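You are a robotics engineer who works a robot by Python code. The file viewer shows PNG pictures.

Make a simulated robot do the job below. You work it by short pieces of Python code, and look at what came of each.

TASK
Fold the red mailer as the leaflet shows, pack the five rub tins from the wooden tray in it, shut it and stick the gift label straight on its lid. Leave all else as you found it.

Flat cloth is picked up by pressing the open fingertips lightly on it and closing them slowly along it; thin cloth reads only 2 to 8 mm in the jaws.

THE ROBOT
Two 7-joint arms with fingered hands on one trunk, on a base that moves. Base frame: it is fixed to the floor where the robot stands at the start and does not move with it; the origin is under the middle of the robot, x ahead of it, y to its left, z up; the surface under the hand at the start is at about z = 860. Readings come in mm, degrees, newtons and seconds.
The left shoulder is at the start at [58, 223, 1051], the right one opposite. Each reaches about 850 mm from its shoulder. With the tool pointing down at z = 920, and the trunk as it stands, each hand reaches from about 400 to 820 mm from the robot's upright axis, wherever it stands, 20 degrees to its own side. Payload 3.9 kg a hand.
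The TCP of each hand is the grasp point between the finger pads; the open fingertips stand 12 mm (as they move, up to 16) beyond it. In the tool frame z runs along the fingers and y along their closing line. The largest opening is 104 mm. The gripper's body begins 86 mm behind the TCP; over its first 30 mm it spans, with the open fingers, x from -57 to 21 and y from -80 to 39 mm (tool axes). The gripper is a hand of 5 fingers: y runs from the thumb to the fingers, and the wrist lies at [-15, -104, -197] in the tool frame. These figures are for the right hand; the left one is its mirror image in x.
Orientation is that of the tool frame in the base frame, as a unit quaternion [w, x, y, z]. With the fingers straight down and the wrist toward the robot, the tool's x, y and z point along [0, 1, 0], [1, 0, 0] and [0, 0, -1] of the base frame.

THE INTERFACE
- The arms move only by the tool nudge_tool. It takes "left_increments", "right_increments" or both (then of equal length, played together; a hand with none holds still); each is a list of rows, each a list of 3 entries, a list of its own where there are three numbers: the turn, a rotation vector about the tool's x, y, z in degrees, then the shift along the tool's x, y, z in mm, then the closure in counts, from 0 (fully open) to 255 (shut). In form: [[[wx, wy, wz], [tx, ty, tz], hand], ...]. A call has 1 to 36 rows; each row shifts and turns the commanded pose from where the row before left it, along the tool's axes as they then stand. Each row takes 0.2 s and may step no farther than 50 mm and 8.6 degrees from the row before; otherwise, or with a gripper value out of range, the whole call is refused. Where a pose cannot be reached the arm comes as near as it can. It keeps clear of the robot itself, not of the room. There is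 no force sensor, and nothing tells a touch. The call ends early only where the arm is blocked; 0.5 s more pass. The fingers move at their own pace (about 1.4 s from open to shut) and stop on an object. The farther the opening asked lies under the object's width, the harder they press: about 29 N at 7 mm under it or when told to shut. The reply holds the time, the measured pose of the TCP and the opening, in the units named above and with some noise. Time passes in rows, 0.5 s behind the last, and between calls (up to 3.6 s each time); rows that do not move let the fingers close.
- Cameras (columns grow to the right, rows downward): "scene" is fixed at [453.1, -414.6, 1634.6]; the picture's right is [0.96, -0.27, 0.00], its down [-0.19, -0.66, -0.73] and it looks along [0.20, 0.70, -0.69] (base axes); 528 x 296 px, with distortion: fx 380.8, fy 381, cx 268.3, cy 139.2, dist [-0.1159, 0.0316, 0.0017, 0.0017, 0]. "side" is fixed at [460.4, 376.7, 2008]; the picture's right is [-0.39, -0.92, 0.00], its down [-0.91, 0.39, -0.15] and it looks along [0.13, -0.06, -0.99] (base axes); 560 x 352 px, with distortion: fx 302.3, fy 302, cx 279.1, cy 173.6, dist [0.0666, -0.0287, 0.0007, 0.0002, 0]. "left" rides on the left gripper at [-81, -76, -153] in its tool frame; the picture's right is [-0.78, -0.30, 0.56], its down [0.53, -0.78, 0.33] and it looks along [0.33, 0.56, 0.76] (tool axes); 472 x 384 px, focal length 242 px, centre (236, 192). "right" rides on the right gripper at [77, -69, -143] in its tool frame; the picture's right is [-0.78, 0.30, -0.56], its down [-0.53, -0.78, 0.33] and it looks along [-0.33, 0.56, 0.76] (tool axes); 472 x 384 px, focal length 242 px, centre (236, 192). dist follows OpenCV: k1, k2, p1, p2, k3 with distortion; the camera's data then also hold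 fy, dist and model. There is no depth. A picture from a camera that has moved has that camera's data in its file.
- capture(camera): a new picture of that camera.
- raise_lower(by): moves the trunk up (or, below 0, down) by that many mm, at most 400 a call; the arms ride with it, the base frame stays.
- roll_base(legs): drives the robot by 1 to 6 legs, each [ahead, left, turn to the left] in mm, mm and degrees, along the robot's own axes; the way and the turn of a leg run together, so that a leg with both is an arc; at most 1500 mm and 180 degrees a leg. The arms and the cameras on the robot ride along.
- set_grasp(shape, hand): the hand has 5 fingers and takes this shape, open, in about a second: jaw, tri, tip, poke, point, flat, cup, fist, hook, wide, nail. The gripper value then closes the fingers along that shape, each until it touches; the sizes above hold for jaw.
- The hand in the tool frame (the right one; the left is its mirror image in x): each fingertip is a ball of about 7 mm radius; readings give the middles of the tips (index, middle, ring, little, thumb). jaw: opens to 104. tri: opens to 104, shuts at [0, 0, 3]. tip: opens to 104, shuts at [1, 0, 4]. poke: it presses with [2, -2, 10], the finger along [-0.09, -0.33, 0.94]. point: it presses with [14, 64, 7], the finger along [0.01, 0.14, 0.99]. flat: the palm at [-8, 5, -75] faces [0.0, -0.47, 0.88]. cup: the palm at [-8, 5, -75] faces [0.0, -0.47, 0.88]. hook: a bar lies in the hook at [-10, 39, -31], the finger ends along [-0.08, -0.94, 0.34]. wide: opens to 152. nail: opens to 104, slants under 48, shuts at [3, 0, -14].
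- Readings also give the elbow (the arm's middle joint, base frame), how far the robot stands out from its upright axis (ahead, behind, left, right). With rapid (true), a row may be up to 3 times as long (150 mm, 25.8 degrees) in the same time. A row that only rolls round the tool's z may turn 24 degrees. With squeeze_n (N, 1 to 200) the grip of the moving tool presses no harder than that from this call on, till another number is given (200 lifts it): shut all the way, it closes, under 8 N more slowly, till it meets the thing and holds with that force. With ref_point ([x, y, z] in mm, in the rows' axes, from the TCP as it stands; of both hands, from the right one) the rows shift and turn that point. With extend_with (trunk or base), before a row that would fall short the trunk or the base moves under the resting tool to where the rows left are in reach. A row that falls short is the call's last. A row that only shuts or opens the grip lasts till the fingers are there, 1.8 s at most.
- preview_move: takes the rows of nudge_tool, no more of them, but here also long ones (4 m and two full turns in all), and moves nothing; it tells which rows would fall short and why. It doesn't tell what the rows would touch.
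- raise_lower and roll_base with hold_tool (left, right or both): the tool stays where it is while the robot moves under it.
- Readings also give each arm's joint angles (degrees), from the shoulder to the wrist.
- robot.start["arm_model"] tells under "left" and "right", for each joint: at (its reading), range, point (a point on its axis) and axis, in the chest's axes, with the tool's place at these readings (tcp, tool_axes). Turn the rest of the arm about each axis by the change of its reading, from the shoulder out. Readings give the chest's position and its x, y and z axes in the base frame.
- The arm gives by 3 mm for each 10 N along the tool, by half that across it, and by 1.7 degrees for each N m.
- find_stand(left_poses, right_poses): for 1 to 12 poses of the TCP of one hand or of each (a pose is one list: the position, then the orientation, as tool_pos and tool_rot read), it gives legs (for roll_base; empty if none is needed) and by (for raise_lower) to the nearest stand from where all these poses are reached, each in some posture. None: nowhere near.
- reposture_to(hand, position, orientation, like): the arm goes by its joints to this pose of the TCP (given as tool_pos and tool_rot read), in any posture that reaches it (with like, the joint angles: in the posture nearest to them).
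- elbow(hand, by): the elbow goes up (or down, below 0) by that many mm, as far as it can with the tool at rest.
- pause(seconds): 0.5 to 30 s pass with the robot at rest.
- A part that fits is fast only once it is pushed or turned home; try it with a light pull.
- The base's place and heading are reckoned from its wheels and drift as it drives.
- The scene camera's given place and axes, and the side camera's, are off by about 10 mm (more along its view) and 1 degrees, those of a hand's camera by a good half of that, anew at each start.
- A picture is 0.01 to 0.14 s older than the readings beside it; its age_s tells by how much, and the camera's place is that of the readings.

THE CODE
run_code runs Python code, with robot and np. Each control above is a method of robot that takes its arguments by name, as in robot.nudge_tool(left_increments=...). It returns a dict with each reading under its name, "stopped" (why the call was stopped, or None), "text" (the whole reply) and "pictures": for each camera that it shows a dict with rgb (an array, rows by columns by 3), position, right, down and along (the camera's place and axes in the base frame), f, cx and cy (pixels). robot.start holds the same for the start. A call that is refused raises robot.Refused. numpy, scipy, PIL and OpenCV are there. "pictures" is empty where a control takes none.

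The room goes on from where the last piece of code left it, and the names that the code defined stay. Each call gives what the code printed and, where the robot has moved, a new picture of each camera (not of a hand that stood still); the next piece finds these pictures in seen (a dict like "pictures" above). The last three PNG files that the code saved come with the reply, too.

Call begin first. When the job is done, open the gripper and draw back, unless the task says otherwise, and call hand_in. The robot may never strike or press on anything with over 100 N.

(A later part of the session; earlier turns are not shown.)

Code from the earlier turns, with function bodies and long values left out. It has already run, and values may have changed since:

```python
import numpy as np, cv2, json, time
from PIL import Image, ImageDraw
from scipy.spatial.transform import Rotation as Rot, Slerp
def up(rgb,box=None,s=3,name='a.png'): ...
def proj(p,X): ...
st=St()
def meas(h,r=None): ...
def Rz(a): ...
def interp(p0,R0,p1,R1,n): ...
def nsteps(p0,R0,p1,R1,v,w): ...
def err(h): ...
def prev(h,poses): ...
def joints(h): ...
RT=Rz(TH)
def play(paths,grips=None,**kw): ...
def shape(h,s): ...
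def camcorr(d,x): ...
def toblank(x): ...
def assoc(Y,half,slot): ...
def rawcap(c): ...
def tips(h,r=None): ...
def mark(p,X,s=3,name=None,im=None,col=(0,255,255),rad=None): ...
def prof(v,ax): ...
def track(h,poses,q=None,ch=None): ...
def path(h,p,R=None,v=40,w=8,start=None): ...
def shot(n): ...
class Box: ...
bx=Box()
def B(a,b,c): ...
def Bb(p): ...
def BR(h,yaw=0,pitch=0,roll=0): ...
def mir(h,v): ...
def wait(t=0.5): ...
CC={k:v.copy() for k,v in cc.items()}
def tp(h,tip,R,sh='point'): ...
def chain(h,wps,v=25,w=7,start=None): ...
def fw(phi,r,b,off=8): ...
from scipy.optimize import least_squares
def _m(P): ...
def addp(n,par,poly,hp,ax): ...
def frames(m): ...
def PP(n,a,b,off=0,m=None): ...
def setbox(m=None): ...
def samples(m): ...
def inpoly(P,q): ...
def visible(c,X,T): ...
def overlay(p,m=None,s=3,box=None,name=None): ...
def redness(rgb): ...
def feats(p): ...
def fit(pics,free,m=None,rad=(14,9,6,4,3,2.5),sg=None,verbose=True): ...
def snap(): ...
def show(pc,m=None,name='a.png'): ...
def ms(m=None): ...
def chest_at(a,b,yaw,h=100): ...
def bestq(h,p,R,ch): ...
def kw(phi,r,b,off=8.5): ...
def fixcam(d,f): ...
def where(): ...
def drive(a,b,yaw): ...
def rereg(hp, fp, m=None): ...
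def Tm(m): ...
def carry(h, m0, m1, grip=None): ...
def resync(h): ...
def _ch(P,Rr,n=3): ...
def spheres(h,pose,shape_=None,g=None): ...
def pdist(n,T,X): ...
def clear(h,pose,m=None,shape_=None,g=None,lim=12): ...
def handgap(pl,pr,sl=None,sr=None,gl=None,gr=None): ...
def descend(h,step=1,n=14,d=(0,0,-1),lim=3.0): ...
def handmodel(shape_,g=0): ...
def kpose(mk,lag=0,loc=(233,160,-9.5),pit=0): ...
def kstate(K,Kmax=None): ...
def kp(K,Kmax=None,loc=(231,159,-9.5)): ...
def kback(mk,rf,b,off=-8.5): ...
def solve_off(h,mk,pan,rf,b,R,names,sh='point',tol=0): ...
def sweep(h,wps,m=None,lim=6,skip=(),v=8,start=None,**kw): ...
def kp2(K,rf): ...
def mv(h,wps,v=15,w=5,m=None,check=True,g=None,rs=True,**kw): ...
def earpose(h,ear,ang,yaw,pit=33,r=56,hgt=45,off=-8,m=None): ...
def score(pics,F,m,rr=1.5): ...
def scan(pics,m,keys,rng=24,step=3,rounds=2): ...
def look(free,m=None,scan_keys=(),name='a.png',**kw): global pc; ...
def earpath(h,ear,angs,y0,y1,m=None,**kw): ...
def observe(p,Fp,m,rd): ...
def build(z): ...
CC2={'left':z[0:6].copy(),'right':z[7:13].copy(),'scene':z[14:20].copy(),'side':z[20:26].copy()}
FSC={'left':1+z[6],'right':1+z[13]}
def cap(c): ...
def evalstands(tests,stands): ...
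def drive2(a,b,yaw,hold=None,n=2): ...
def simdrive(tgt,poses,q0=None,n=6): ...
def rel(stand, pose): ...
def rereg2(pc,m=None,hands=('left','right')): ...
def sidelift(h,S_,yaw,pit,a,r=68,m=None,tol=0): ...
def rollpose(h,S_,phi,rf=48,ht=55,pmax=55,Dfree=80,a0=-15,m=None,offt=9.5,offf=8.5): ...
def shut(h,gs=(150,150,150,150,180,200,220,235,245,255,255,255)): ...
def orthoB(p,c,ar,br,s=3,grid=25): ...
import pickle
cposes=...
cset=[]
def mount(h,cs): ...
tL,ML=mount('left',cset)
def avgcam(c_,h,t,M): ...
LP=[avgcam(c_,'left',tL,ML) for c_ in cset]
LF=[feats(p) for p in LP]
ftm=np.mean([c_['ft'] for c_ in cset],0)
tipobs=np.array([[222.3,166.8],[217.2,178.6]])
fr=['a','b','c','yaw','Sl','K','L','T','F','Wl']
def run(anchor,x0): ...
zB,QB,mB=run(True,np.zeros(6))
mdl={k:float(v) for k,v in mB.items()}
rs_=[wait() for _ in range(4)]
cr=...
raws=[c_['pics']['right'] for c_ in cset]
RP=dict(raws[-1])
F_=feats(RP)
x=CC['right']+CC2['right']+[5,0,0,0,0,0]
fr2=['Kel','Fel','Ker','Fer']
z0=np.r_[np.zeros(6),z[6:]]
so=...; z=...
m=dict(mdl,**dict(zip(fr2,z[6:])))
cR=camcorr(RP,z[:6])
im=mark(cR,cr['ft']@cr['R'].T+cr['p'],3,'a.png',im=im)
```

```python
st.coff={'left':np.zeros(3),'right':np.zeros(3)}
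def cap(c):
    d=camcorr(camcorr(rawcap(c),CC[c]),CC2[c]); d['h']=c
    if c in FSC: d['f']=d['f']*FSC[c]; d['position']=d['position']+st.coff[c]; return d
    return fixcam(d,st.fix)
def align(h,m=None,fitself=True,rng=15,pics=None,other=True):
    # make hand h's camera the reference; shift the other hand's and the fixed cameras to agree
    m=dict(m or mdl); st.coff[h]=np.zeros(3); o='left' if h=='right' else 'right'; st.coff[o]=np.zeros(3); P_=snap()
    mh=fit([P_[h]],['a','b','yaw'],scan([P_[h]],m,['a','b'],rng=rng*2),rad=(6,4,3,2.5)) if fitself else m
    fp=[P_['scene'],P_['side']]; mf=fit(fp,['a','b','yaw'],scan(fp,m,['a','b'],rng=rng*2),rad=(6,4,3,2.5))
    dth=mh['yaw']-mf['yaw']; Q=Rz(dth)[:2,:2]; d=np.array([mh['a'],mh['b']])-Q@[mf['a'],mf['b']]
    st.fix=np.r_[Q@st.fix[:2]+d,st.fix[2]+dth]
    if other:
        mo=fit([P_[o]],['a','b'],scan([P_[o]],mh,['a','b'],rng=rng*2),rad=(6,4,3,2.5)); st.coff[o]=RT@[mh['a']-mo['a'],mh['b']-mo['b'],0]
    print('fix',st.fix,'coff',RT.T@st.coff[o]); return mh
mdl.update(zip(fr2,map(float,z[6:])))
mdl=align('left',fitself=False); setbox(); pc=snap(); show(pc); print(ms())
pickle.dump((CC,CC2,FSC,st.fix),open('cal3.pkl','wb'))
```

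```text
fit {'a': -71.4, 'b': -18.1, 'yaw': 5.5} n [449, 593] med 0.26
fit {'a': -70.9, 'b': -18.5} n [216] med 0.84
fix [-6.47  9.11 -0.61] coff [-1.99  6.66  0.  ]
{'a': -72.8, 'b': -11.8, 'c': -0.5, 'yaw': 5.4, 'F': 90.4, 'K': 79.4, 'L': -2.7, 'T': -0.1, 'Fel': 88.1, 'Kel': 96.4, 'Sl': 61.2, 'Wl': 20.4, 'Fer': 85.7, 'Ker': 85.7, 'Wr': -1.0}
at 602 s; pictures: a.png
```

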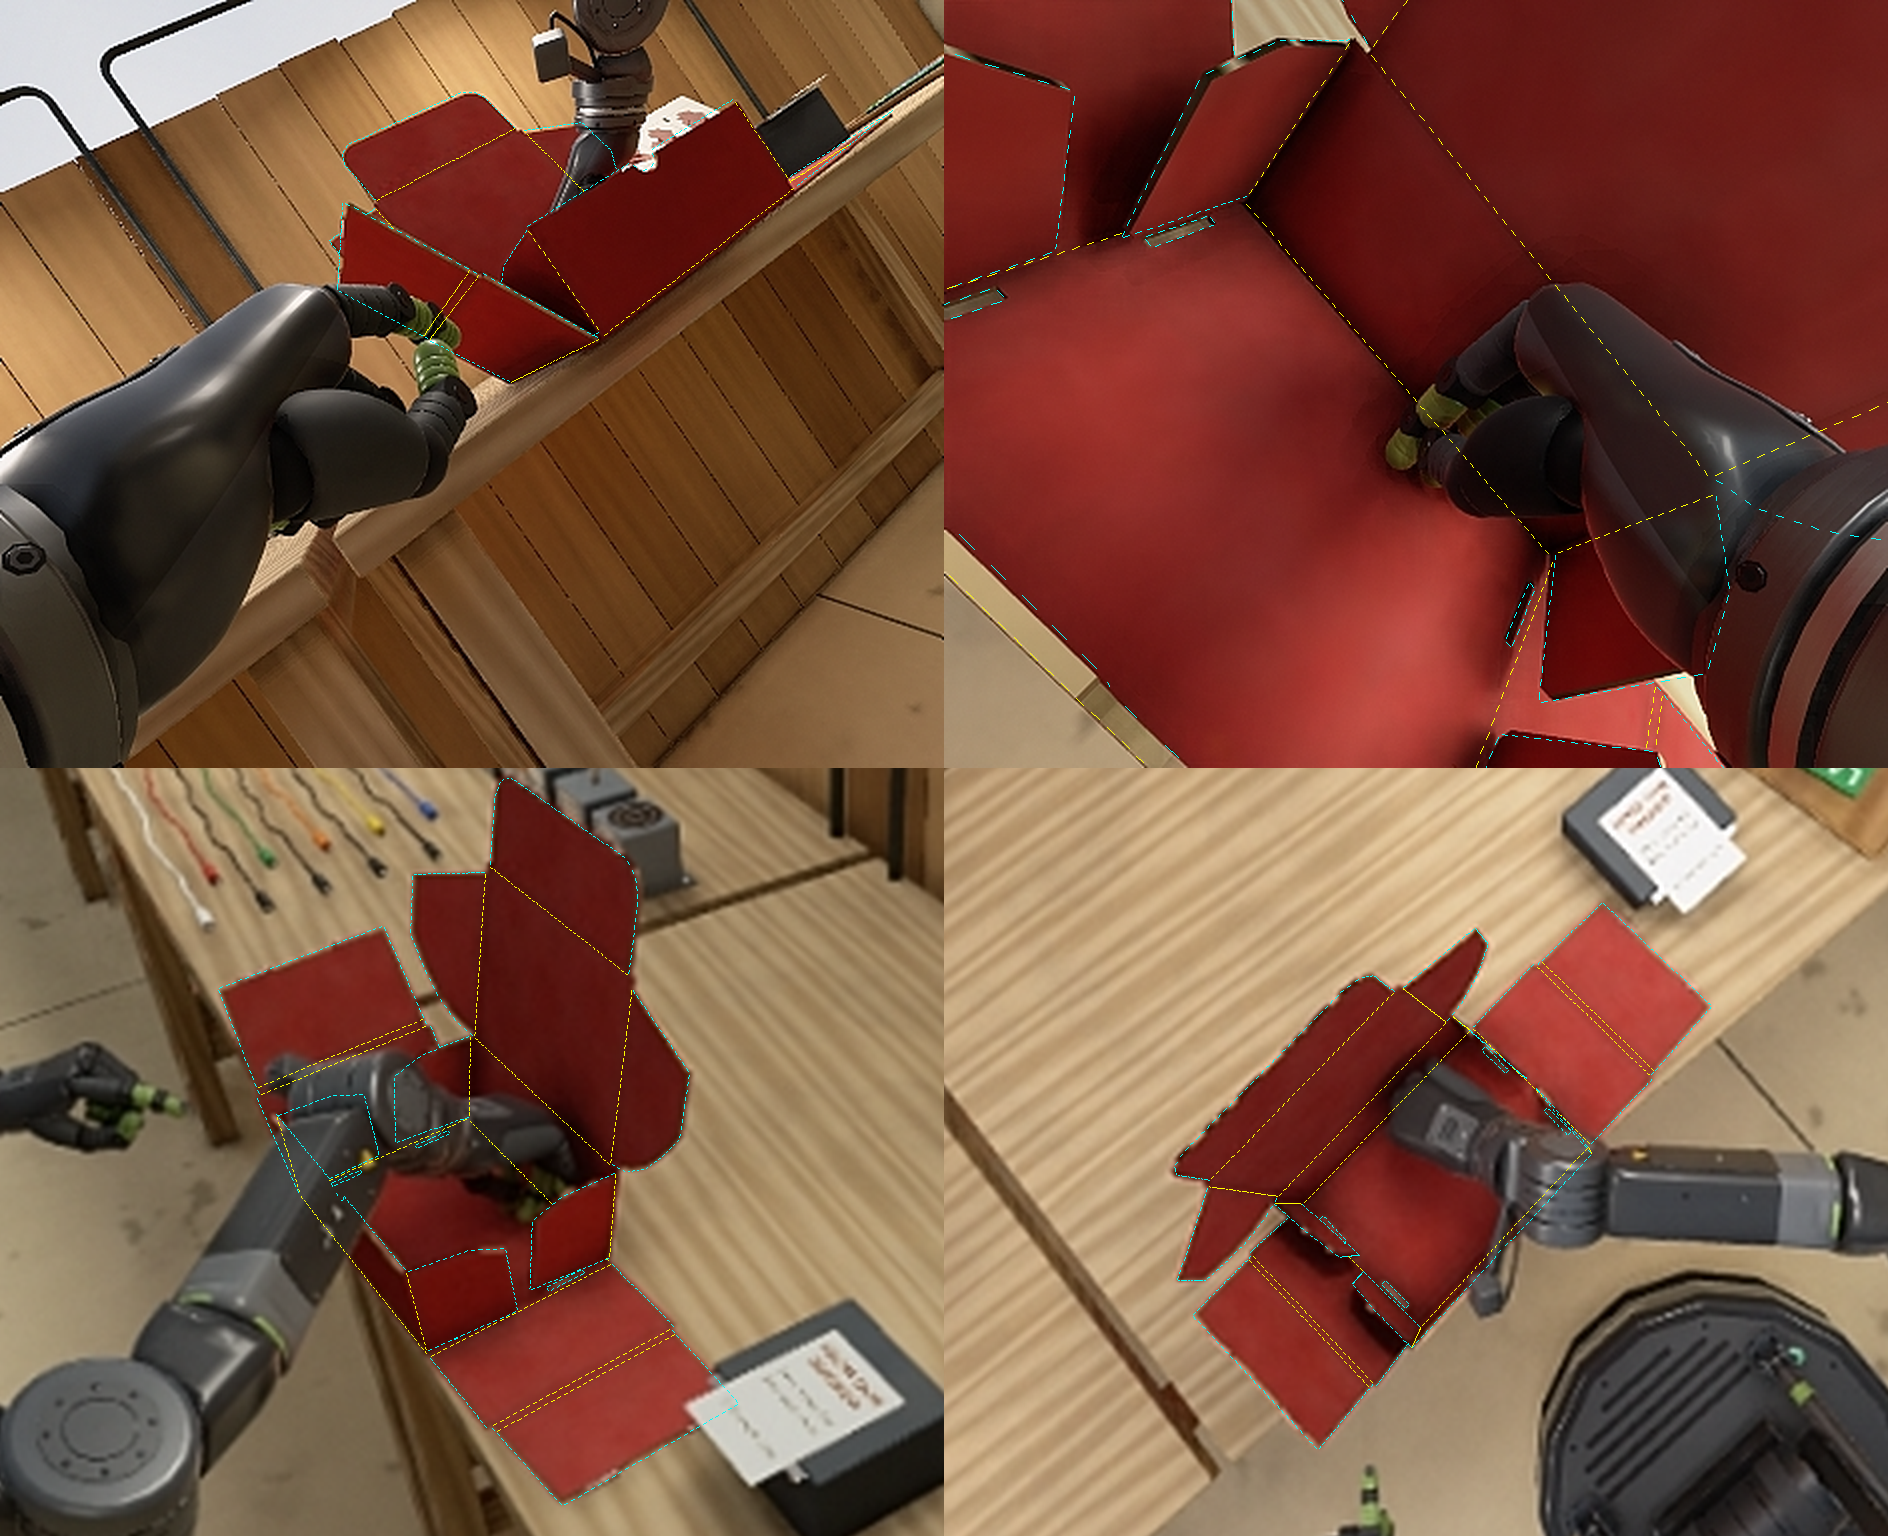

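```python
shape('left','jaw')
def rollplan(h,m,a0=-15):
    P_=[]
    for S_,phi,ht in [(50,0,55),(58,0,55),(65,8,55),(72,16,55),(80,24,55),(86,32,55),(90,40,55),(90,50,58),(90,60,60),(90,70,61),(90,80,61),(90,90,60),(90,100,58),(90,110,56),(90,120,53),(90,130,50),(90,140,46),(90,150,42),(90,160,38),(90,170,34),(90,180,32)]:
        po,g,mk,pit,D=rollpose(h,S_,phi,ht=ht,m=m,offt=11.5,offf=9.5,a0=a0,pmax=50,Dfree=80); P_.append((S_,phi,po,g,mk,pit,D))
    return P_
RPn=rollplan('left',mdl)
for S_,phi,po,g,mk,pit,D in RPn: print(S_,phi,g,pit,D,Bb(po[0]),clear('left',po,mk,shape_='jaw',g=g,lim=4))
p0=RPn[0][2]
appr=[(B(-130,310,70),BR('left',65,50)),(p0[0]+bx.R@[0,25,0],p0[1]),p0]
print(sweep('left',appr,lim=15,g=96))
P_=chain('left',appr+[x[2] for x in RPn[1:]],v=60,w=20); print(len(P_),track('left',chain('left',appr+[x[2] for x in RPn[1:]])))
print(prev('left',P_[:36])[:600])
```

```text
left jaw [[-5.9, 58.0, 2.7], [11.2, 49.1, 5.6], [27.0, 52.0, 2.2], [42.6, 45.8, -13.5], [-0.8, -54.6, 2.9]] 92.7
50 0 96 50 80 [-15.   233.09  69.16] {'Il': (1.6, 29)}
58 0 96 50 80 [-15.   218.52  81.38] {'Il': (1.5, 29)}
65 8 96 50 80 [-15.   198.32  94.13] {'Il': (1.3, 29)}
72 16 96 50 80 [-15.   175.94 102.62] {'Il': (1.1, 29)}
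80 24 96 50 80 [-15.   150.03 106.71] {'Il': (0.9, 29)}
86 32 96 50 80 [-15.   128.72 105.59] {'Il': (0.7, 29)}
90 40 96 50 80 [-15.   112.76 101.6 ] {'Il': (0.6, 29)}
90 50 96 50 80 [-15.   105.19  96.65] {'Il': (0.5, 29)}
90 60 99 49.2 78.5 [-15.    98.49  91.47] {'Sl': (3.8, 9), 'Il': (0.5, 29)}
90 70 104 42.1 76.5 [-15.    95.45  88.7 ] {'Sl': (3.7, 9), 'Il': (0.5, 29)}
90 80 108 35.4 74.8 [-15.    93.04  84.97] {'Sl': (3.7, 9), 'Il': (0.5, 29)}
90 90 113 29.3 73.1 [-15.    91.34  80.4 ] {'Sl': (3.5, 9), 'Il': (0.4, 29)}
90 100 117 23.9 71.1 [-15.    90.41  75.11] {'Sl': (3.5, 9), 'Il': (0.4, 29)}
90 110 124 18.7 68.4 [-15.    90.24  69.77] {'Sl': (3.4, 9), 'Il': (0.4, 29)}
90 120 132 14.4 65.1 [-15.    90.87  63.98] {'Sl': (3.4, 9), 'Il': (0.4, 29)}
90 130 143 10.4 60.8 [-15.    92.22  58.4 ] {'Sl': (3.2, 9), 'Il': (0.3, 29)}
90 140 155 7.6 55.8 [-15.    94.33  52.64] {'Sl': (3.2, 9), 'Il': (0.4, 29)}
90 150 170 5.5 49.7 [-15.    97.07  47.33] {'Sl': (3.1, 9), 'Il': (0.4, 29)}
90 160 187 4.3 42.9 [-15.   100.38  42.56] {'Sl': (3.1, 9), 'Il': (0.4, 29)}
90 170 205 4.7 35.3 [-15.   104.2   38.41] {'Kel': (3.7, 39), 'Sl': (3.2, 9), 'Il': (0.6, 29)}
90 180 225 4.2 27.1 [-15.   108.26  35.97] {'Kel': (-4.3, 39), 'Sl': (3.2, 9), 'Il': (-0.5, 49)}
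{}
26 (np.float64(0.002638592851019865), 26.8206928281581, array([ 84.9 ,  26.9 , -88.46,  64.65, -61.48,  58.96, 122.19]))
every row is in reach
left fingertips at the last pose, as now bent (base frame): [[341.0, 538.0, 900.0], [356.0, 545.0, 899.0], [371.0, 552.0, 903.0], [384.0, 562.0, 921.0], [300.0, 650.0, 893.0]]
at 603 s; pictures: scene, left, side
```

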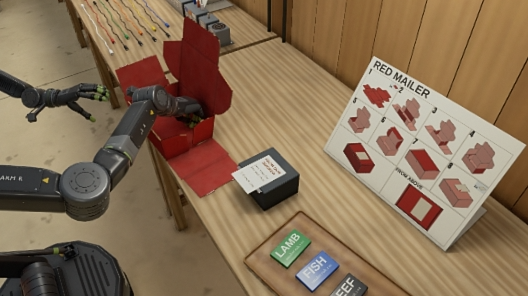

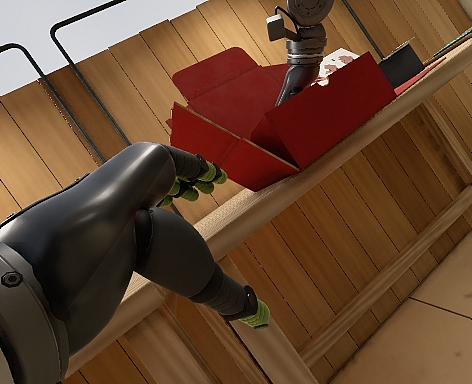

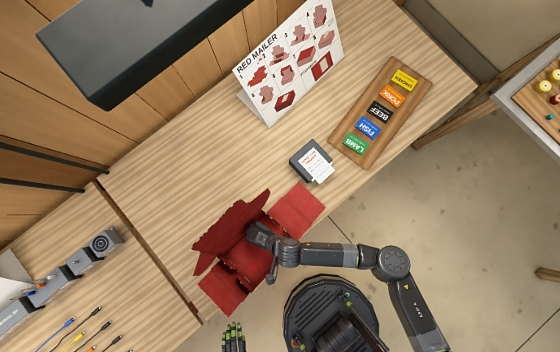

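```python
def rollgo(h,plan,i0,i1,n=2,**kw):
    P_=[];G=[]; cur=st.cmd[h]; g0=st.grip[h]
    for S_,phi,po,g,mk,pit,D in plan[i0:i1]:
        k=max(n,nsteps(*cur,*po,8,3.5)); P_+=interp(*cur,*po,k)
        if abs(g-g0)>=8: G+=[g0]*(k//2)+[g]*(k-k//2) if abs(g-g0)<16 else list(np.linspace(g0,g,k+1)[1:]) if abs(g-g0)/k>=8 else [g0]*(k//2)+[g]*(k-k//2); g0=g
        else: G+=[g0]*k
        cur=po
    r=play({h:P_},{h:G},**kw); print(h,'err',err(h)[0]@bx.R,'w',r[h+'_gripper_width'],'g',G[-1],'j',joints(h).round()); print(np.array(r[h+'_fingertips'])); print(Bb(tips(h)))
mv('left',appr,v=20,w=6,g=96)
print(st.last['left_fingertips'],st.last['left_gripper_width'])
resync('left'); rollgo('left',RPn,1,8)
mdl=look(['Sl','Rl','Il'],scan_keys=['Il','Sl'],Sl=90,Rl=25,Il=25); print(ms(),err('right'))
```

```text
resync left [ 1.12 -0.2   5.09]
left err [ 0.27  0.06 -5.06] [-0.05  0.29 -0.01] j [ 67.  42. -76.  52. -12.  76.  76.]
[[-6.5, 38.9, 4.2], [11.0, 38.9, 3.7], [27.7, 39.4, -0.7], [43.2, 41.8, -12.7], [0.0, -40.8, 2.4]] 63.9
left err [0.47 1.82 1.55] w 63.9 g 96 j [ 72.  35. -78.  63. -13.  58.  82.]
[[ -6.2  40.4   4.3]
 [ 11.6  37.3   3.4]
 [ 27.7  39.4  -0.7]
 [ 43.2  41.8 -12.7]
 [  0.  -40.8   2.4]]
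[[-20.54  77.84 126.51]
 [ -2.76  80.57 124.65]
 [ 13.35  82.43 128.83]
 [ 28.86  90.17 138.31]
 [-14.72 131.28  65.31]]
fit {'Sl': 91.1, 'Rl': 45.4, 'Il': 0.8} n [219, 238, 416, 480] med 0.5
{'a': -72.8, 'b': -11.8, 'c': -0.5, 'yaw': 5.4, 'F': 90.4, 'K': 79.4, 'L': -2.7, 'T': -0.1, 'Fel': 88.1, 'Kel': 96.4, 'Sl': 91.1, 'Rl': 45.4, 'Il': 0.8, 'Wl': 20.4, 'Fer': 85.7, 'Ker': 85.7, 'Wr': -1.0} (array([1.85, 2.22, 5.8 ]), array([ 0.35, -0.62,  0.2 ]))
at 612 s; pictures: scene, left, side, a.png
```

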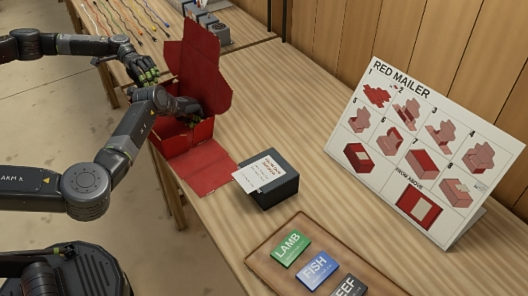

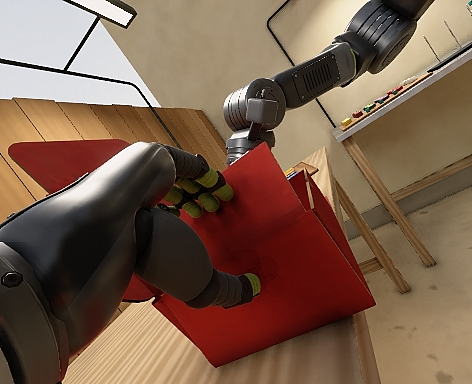

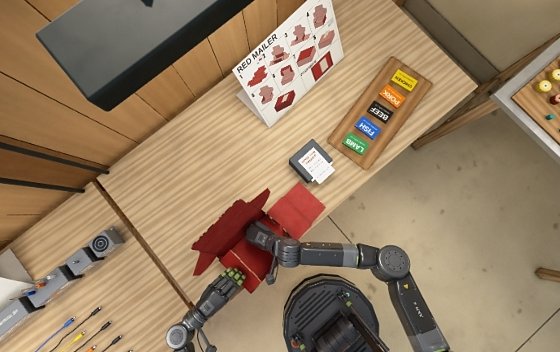

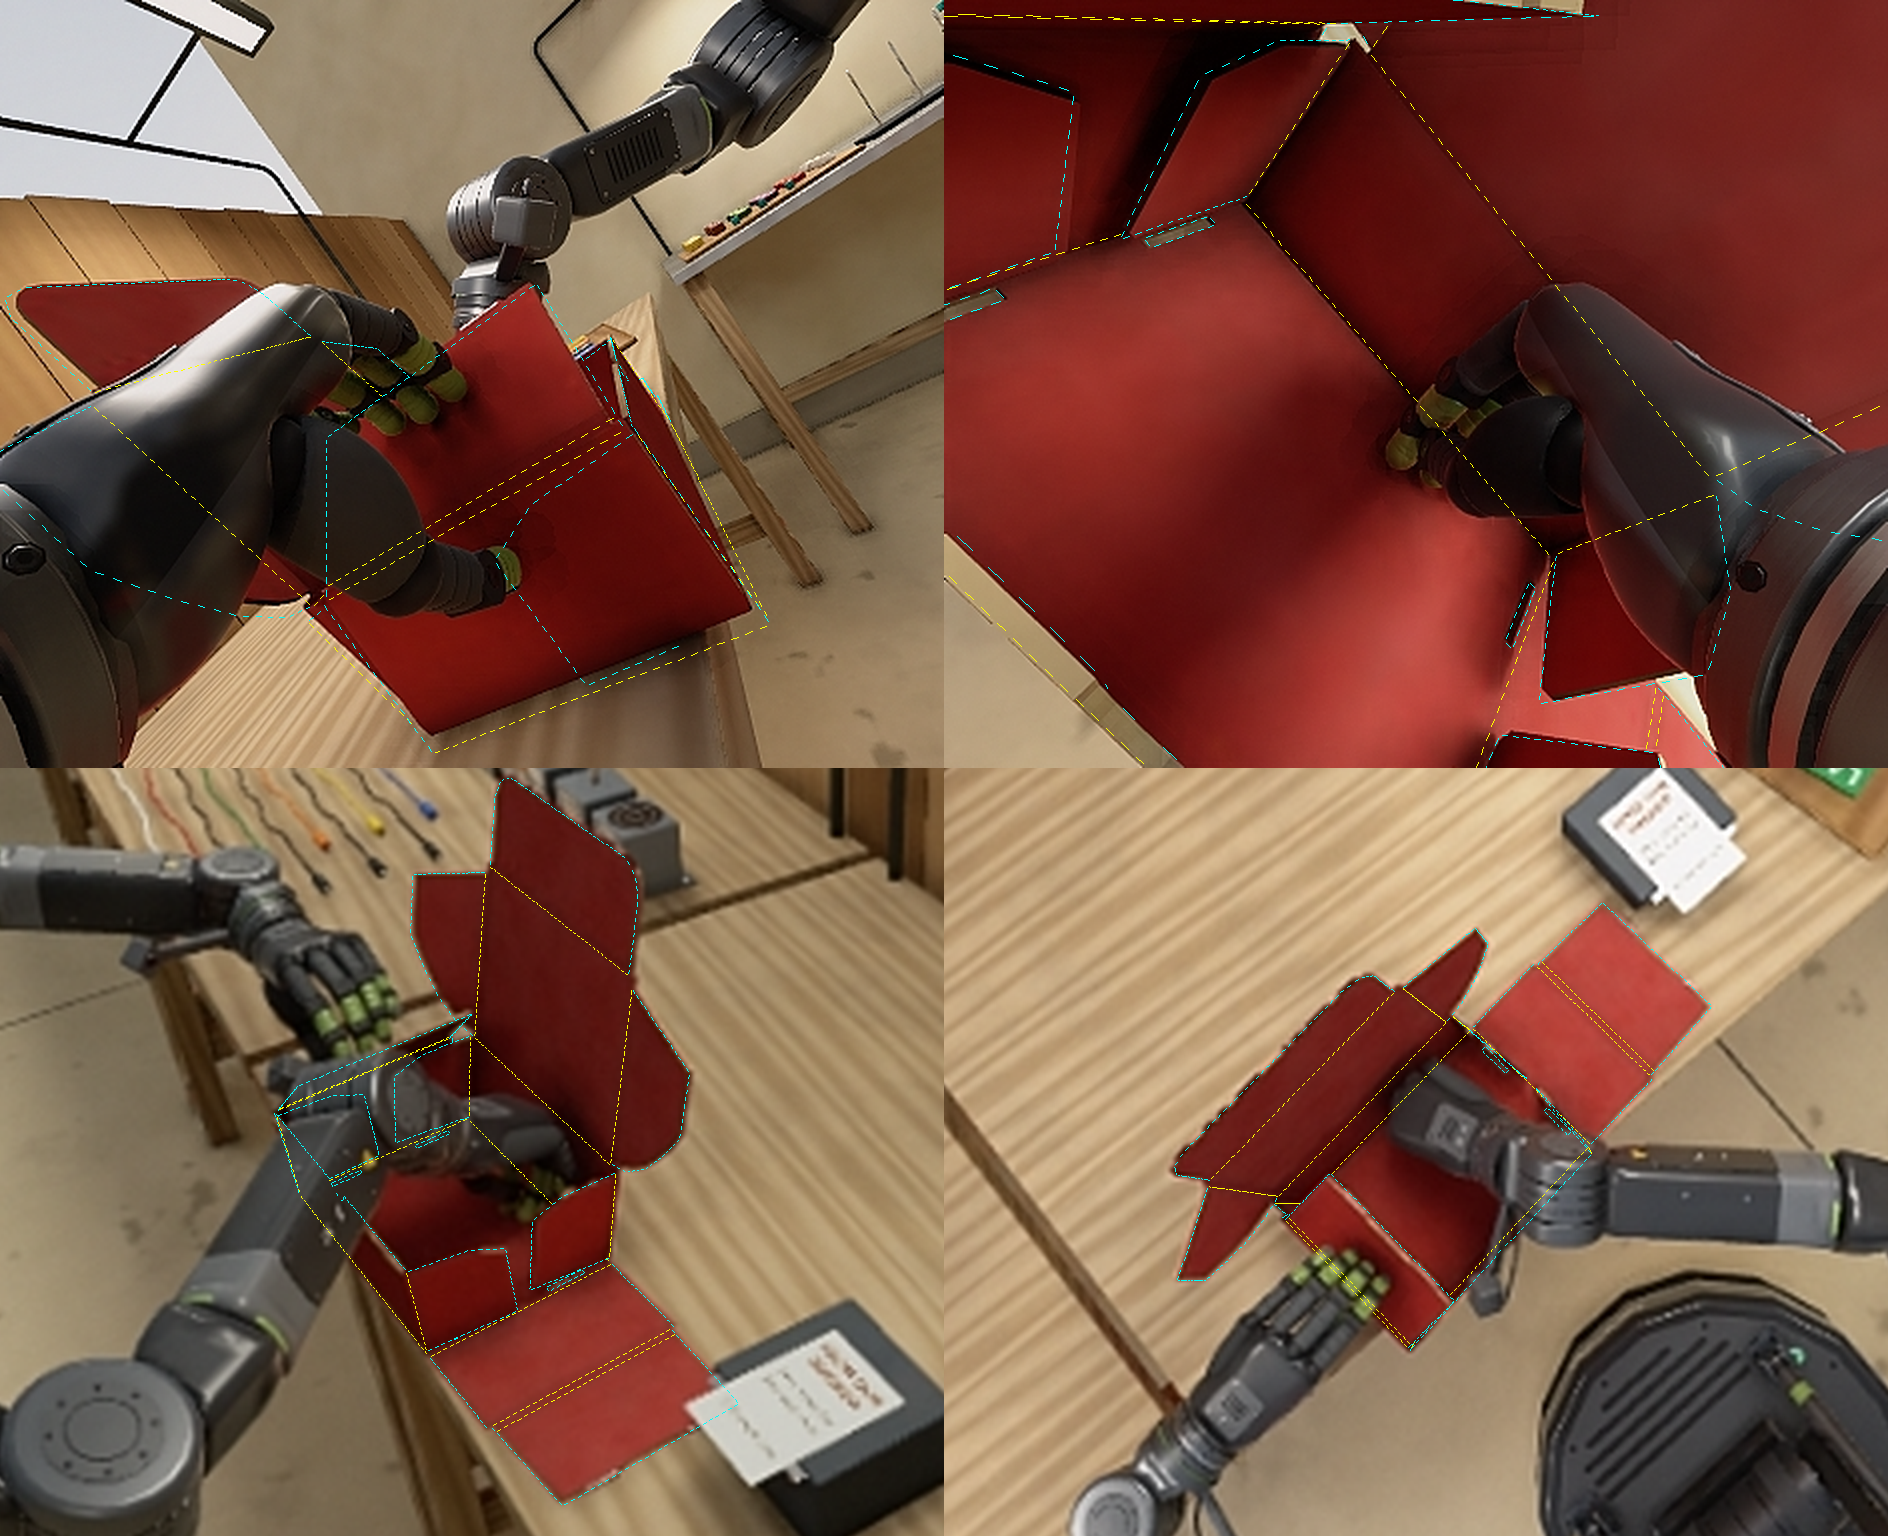

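```python
p,R=st.cmd['right']
mv('right',[(p,BR('right',20,15))],w=2)
resync('left'); rollgo('left',RPn,8,13)
mdl=look(['Sl','Rl','Il','K'],scan_keys=['Il','K','Sl'],Sl=90,Rl=55,Il=45,K=85); print(ms(),err('right'))
```

```text
right err [0.95 0.32 5.8 ] [ 0.03 -0.56  0.31] j [ 68.  29. -73.  82.  40. -45.  35.]
left err [ 0.91 -0.76 -0.01] w 57.5 g 113 j [ 88.  32. -96.  67. -30.  49. 102.]
[[ -6.4  36.3   4.4]
 [ 10.1  35.9   3.7]
 [ 27.1  36.3   0.3]
 [ 43.   37.5 -12.8]
 [  0.6 -36.7   3.6]]
[[-20.37  54.71  85.94]
 [ -3.88  55.44  86.48]
 [ 13.1   56.54  89.8 ]
 [ 28.94  60.88 102.3 ]
 [-13.56 121.66  56.78]]
fit {'Sl': 92.4, 'Rl': 57.6, 'Il': 49.3, 'K': 87.3} n [317, 127, 404, 483] med 0.5
{'a': -72.8, 'b': -11.8, 'c': -0.5, 'yaw': 5.4, 'F': 90.4, 'K': 87.3, 'L': -2.7, 'T': -0.1, 'Fel': 88.1, 'Kel': 96.4, 'Sl': 92.4, 'Rl': 57.6, 'Il': 49.3, 'Wl': 20.4, 'Fer': 85.7, 'Ker': 85.7, 'Wr': -1.0} (array([0.95, 0.32, 5.8 ]), array([ 0.03, -0.56,  0.31]))
at 616 s; pictures: scene, right, left, side, a.png
```

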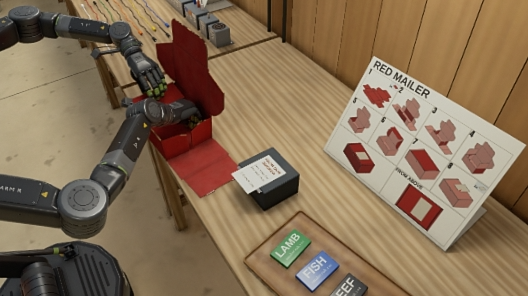

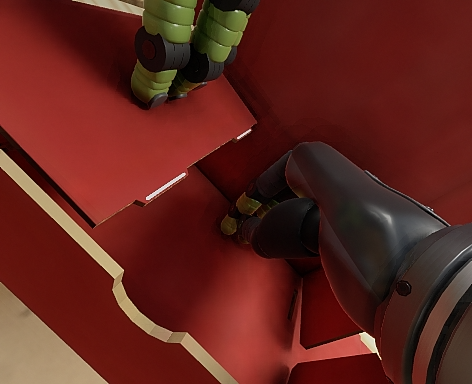

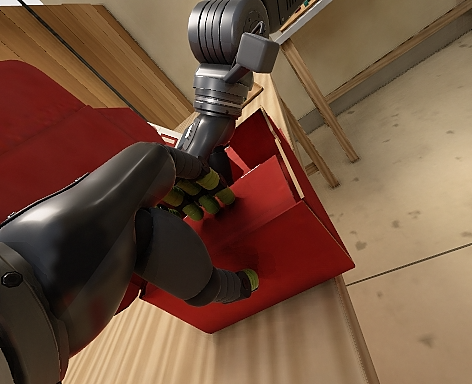

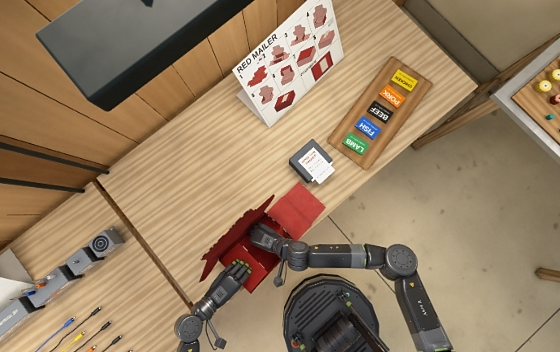

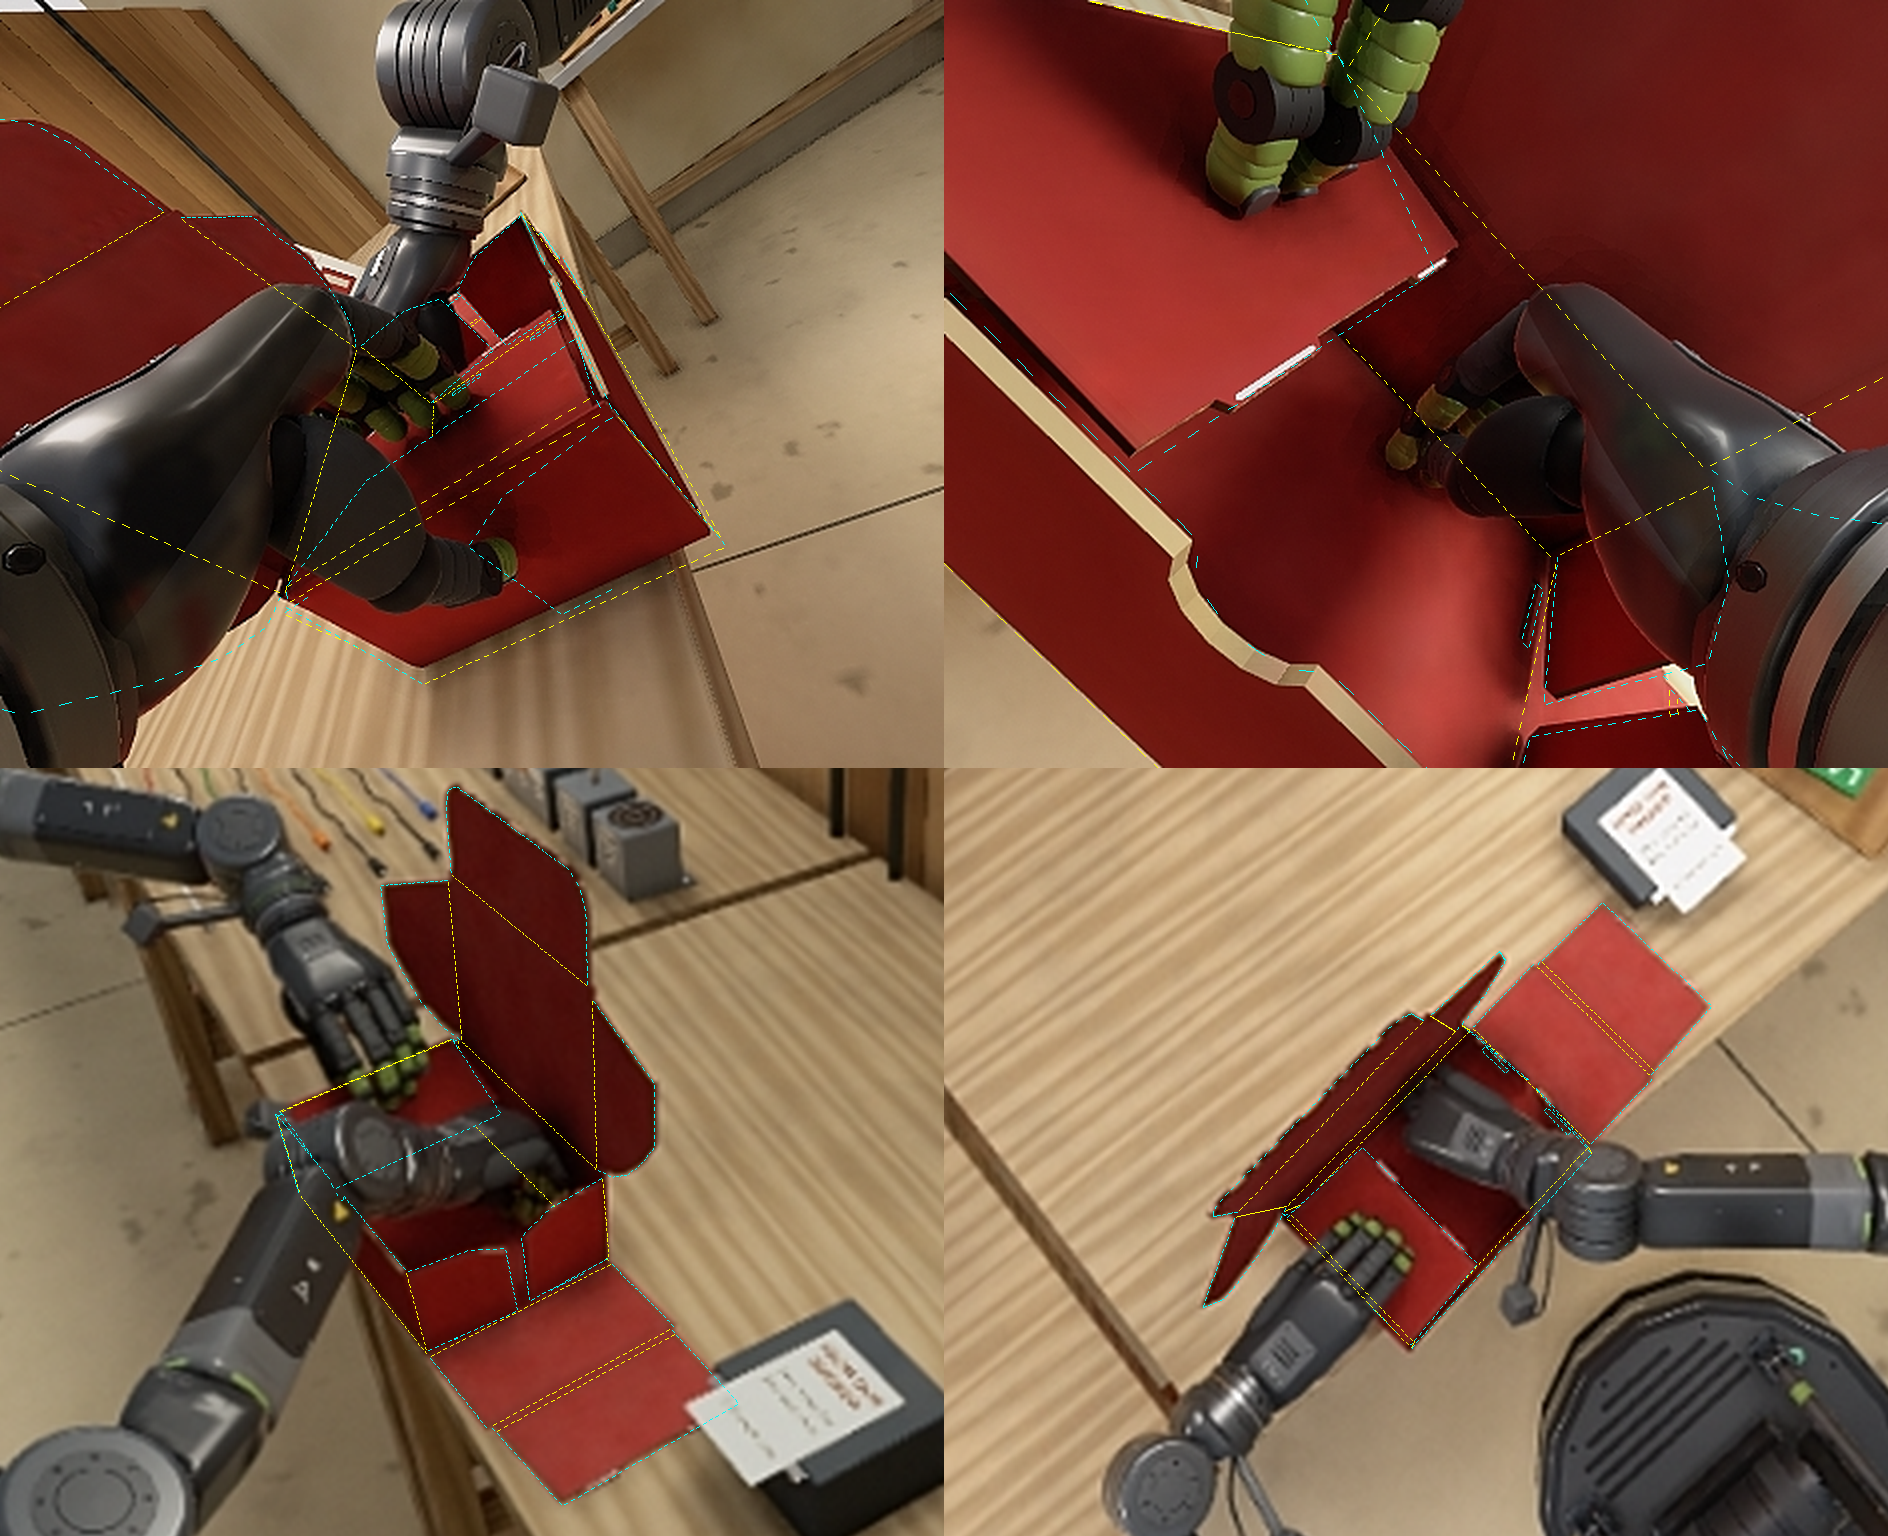

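```python
rollgo('left',RPn,13,18,n=3)
mdl=look(['Sl','Rl','Il','K'],scan_keys=['Il','Sl'],Sl=90,Rl=80,Il=70); print(ms(),err('right'))
```

```text
left err [0.31 0.88 0.97] w 32.2 g 170 j [  96.   25. -109.   65.  -40.   50.  115.]
[[ -6.   23.2   3.1]
 [ 11.5  23.6   3.7]
 [ 27.6  24.2  -0.4]
 [ 43.5  22.3 -11.7]
 [  0.  -19.9   2.3]]
[[-20.71  74.57  47.39]
 [ -3.21  74.1   46.82]
 [ 12.89  73.87  50.95]
 [ 28.8   76.8   62.01]
 [-14.67 117.55  44.15]]
fit {'Sl': 93.3, 'Rl': 89.0, 'Il': 60.7, 'K': 88.7} n [312, 141, 399, 475] med 0.5
{'a': -72.8, 'b': -11.8, 'c': -0.5, 'yaw': 5.4, 'F': 90.4, 'K': 88.7, 'L': -2.7, 'T': -0.1, 'Fel': 88.1, 'Kel': 96.4, 'Sl': 93.3, 'Rl': 89.0, 'Il': 60.7, 'Wl': 20.4, 'Fer': 85.7, 'Ker': 85.7, 'Wr': -1.0} (array([0.85, 0.22, 5.8 ]), array([ 0.13, -0.6 ,  0.31]))
at 620 s; pictures: scene, left, side, a.png
```

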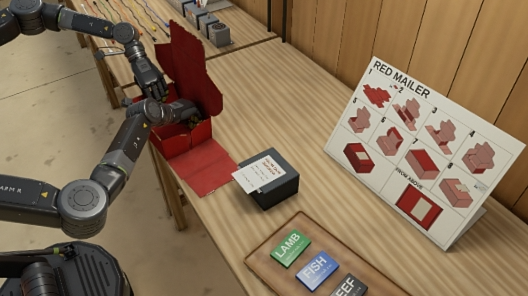

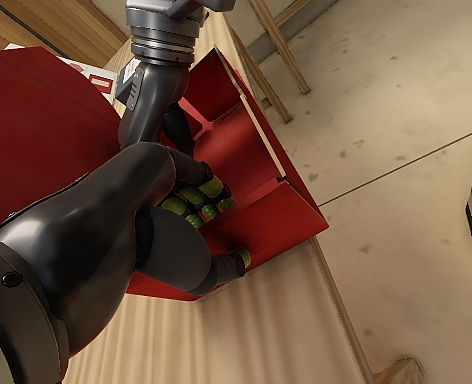

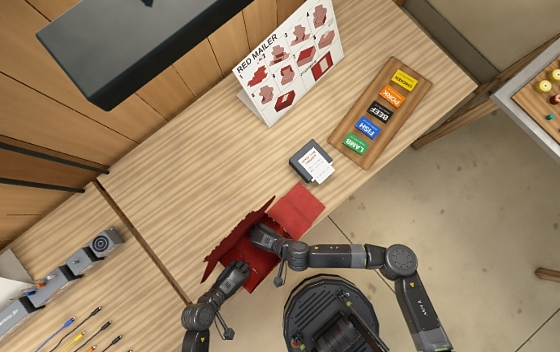

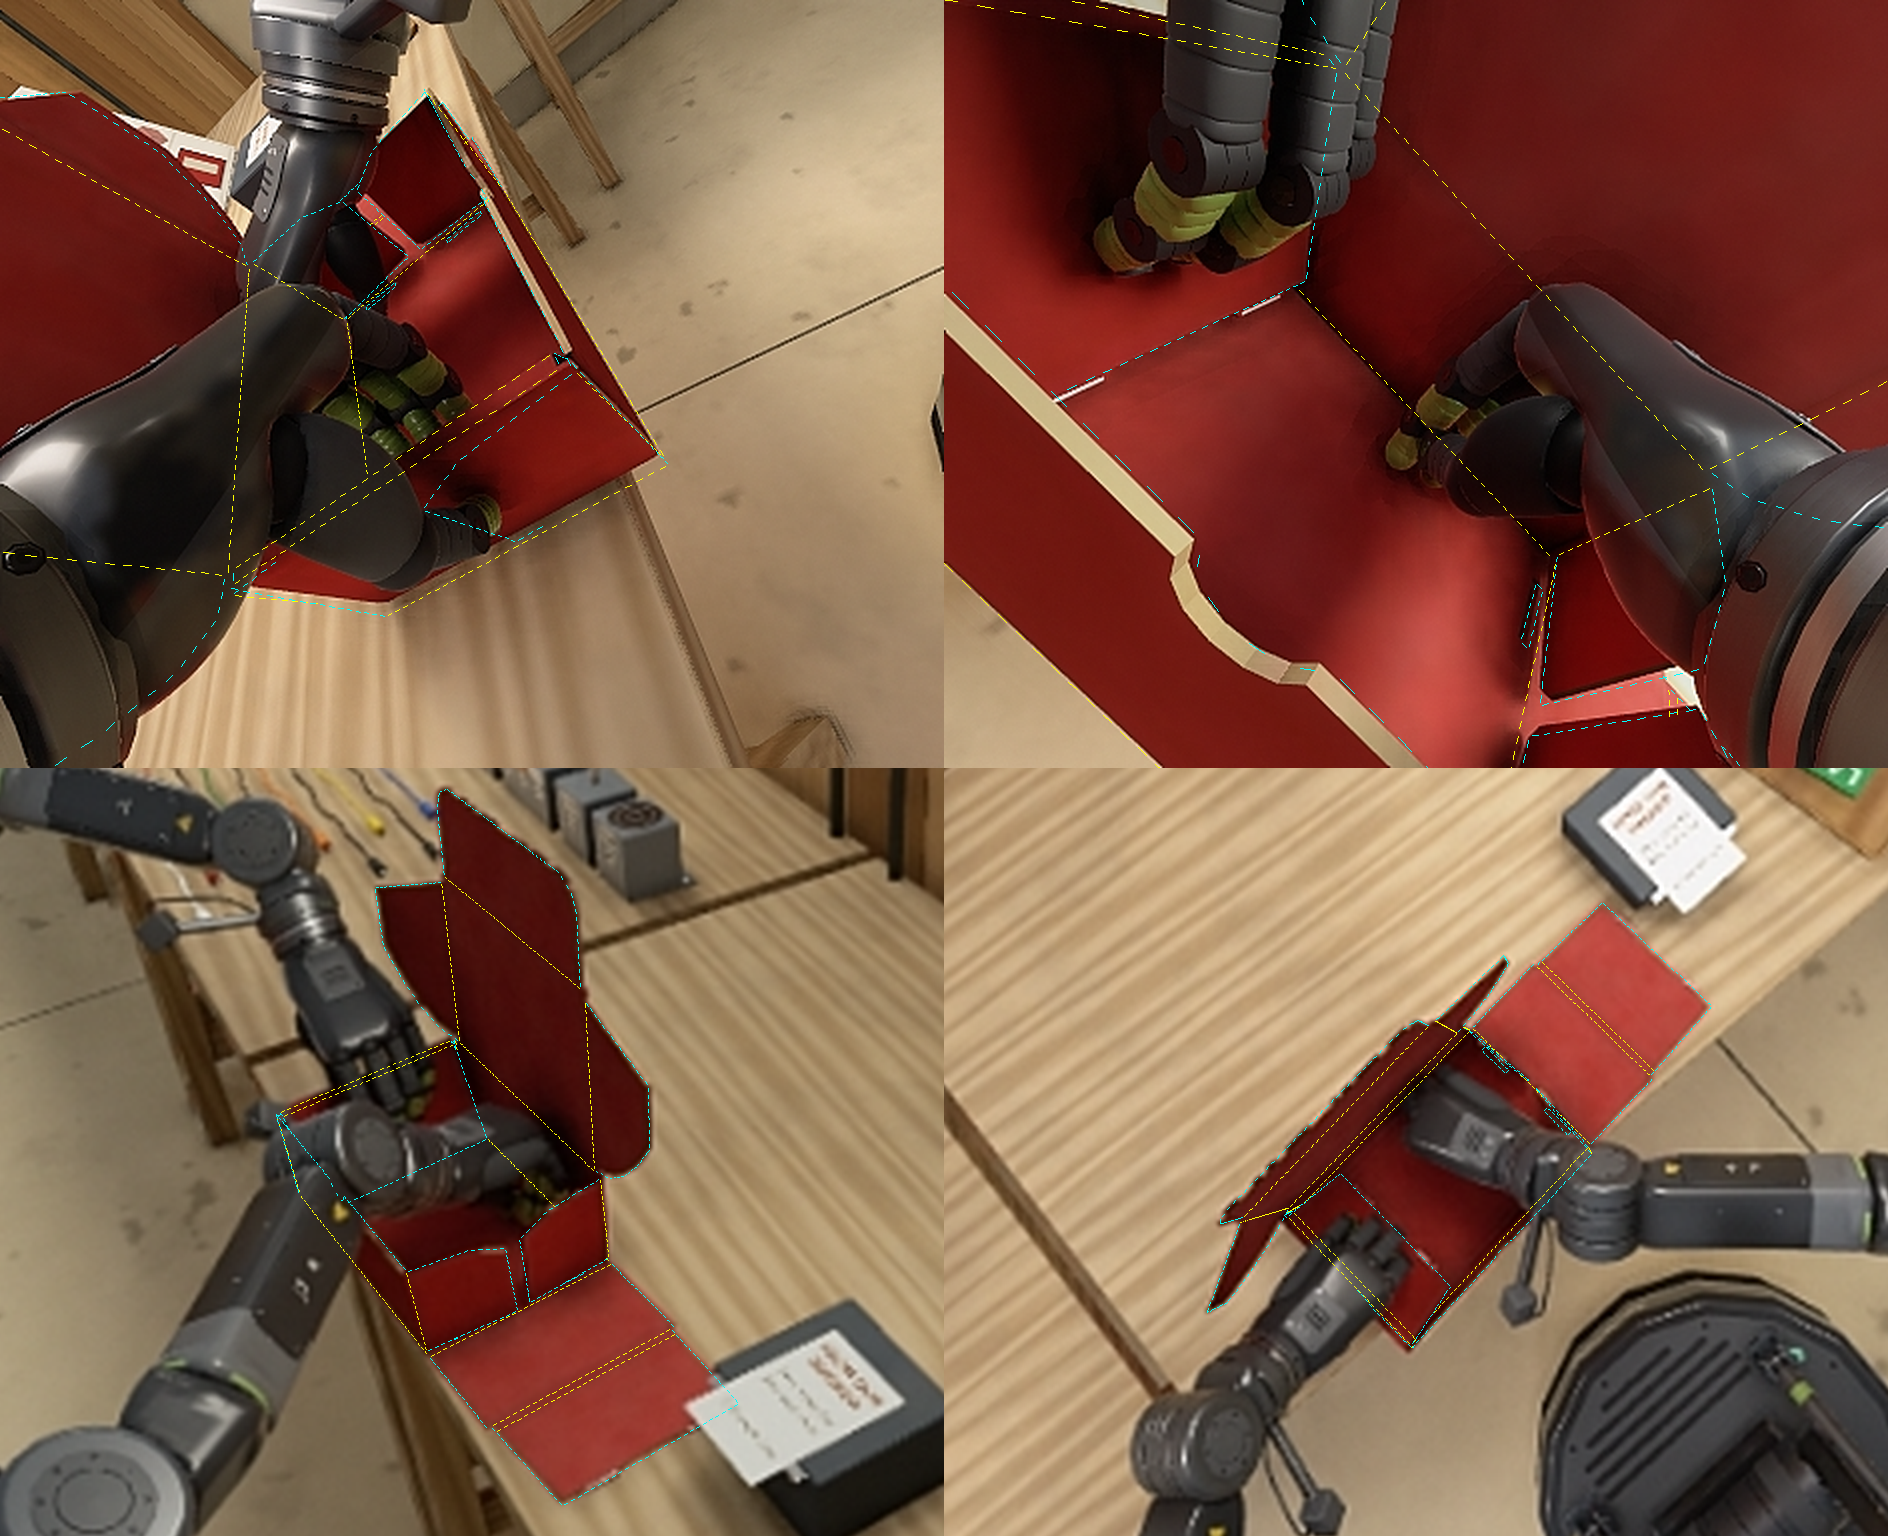

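```python
rollgo('left',RPn,18,21,n=3)
mdl=look(['Sl','Rl','Il','K'],scan_keys=['Il'],Sl=91,Rl=90,Il=85); print(ms(),err('right'))
up(pc['right']['rgb'],(0,0,236,230),5,'b.png')
```

```text
left err [ 0.19 -4.71  6.13] w 23.7 g 225 j [  96.   26. -109.   65.  -41.   50.  114.]
[[ -6.6  18.7   3.5]
 [ 10.8  19.9   2.9]
 [ 27.5  19.2  -0.1]
 [ 42.9  16.8 -12.4]
 [ -0.4 -12.1   1.4]]
[[-21.42  84.63  40.13]
 [ -4.02  83.47  40.89]
 [ 12.67  84.4   43.88]
 [ 28.03  87.79  56.  ]
 [-15.19 115.49  39.71]]
fit {'Sl': 92.5, 'Rl': 80.2, 'Il': 100.9, 'K': 88.7} n [300, 159, 422, 478] med 0.5
{'a': -72.8, 'b': -11.8, 'c': -0.5, 'yaw': 5.4, 'F': 90.4, 'K': 88.7, 'L': -2.7, 'T': -0.1, 'Fel': 88.1, 'Kel': 96.4, 'Sl': 92.5, 'Rl': 80.2, 'Il': 100.9, 'Wl': 20.4, 'Fer': 85.7, 'Ker': 85.7, 'Wr': -1.0} (array([0.65, 0.02, 5.9 ]), array([ 0.24, -0.65,  0.32]))
at 622 s; pictures: scene, left, side, a.png, b.png
```

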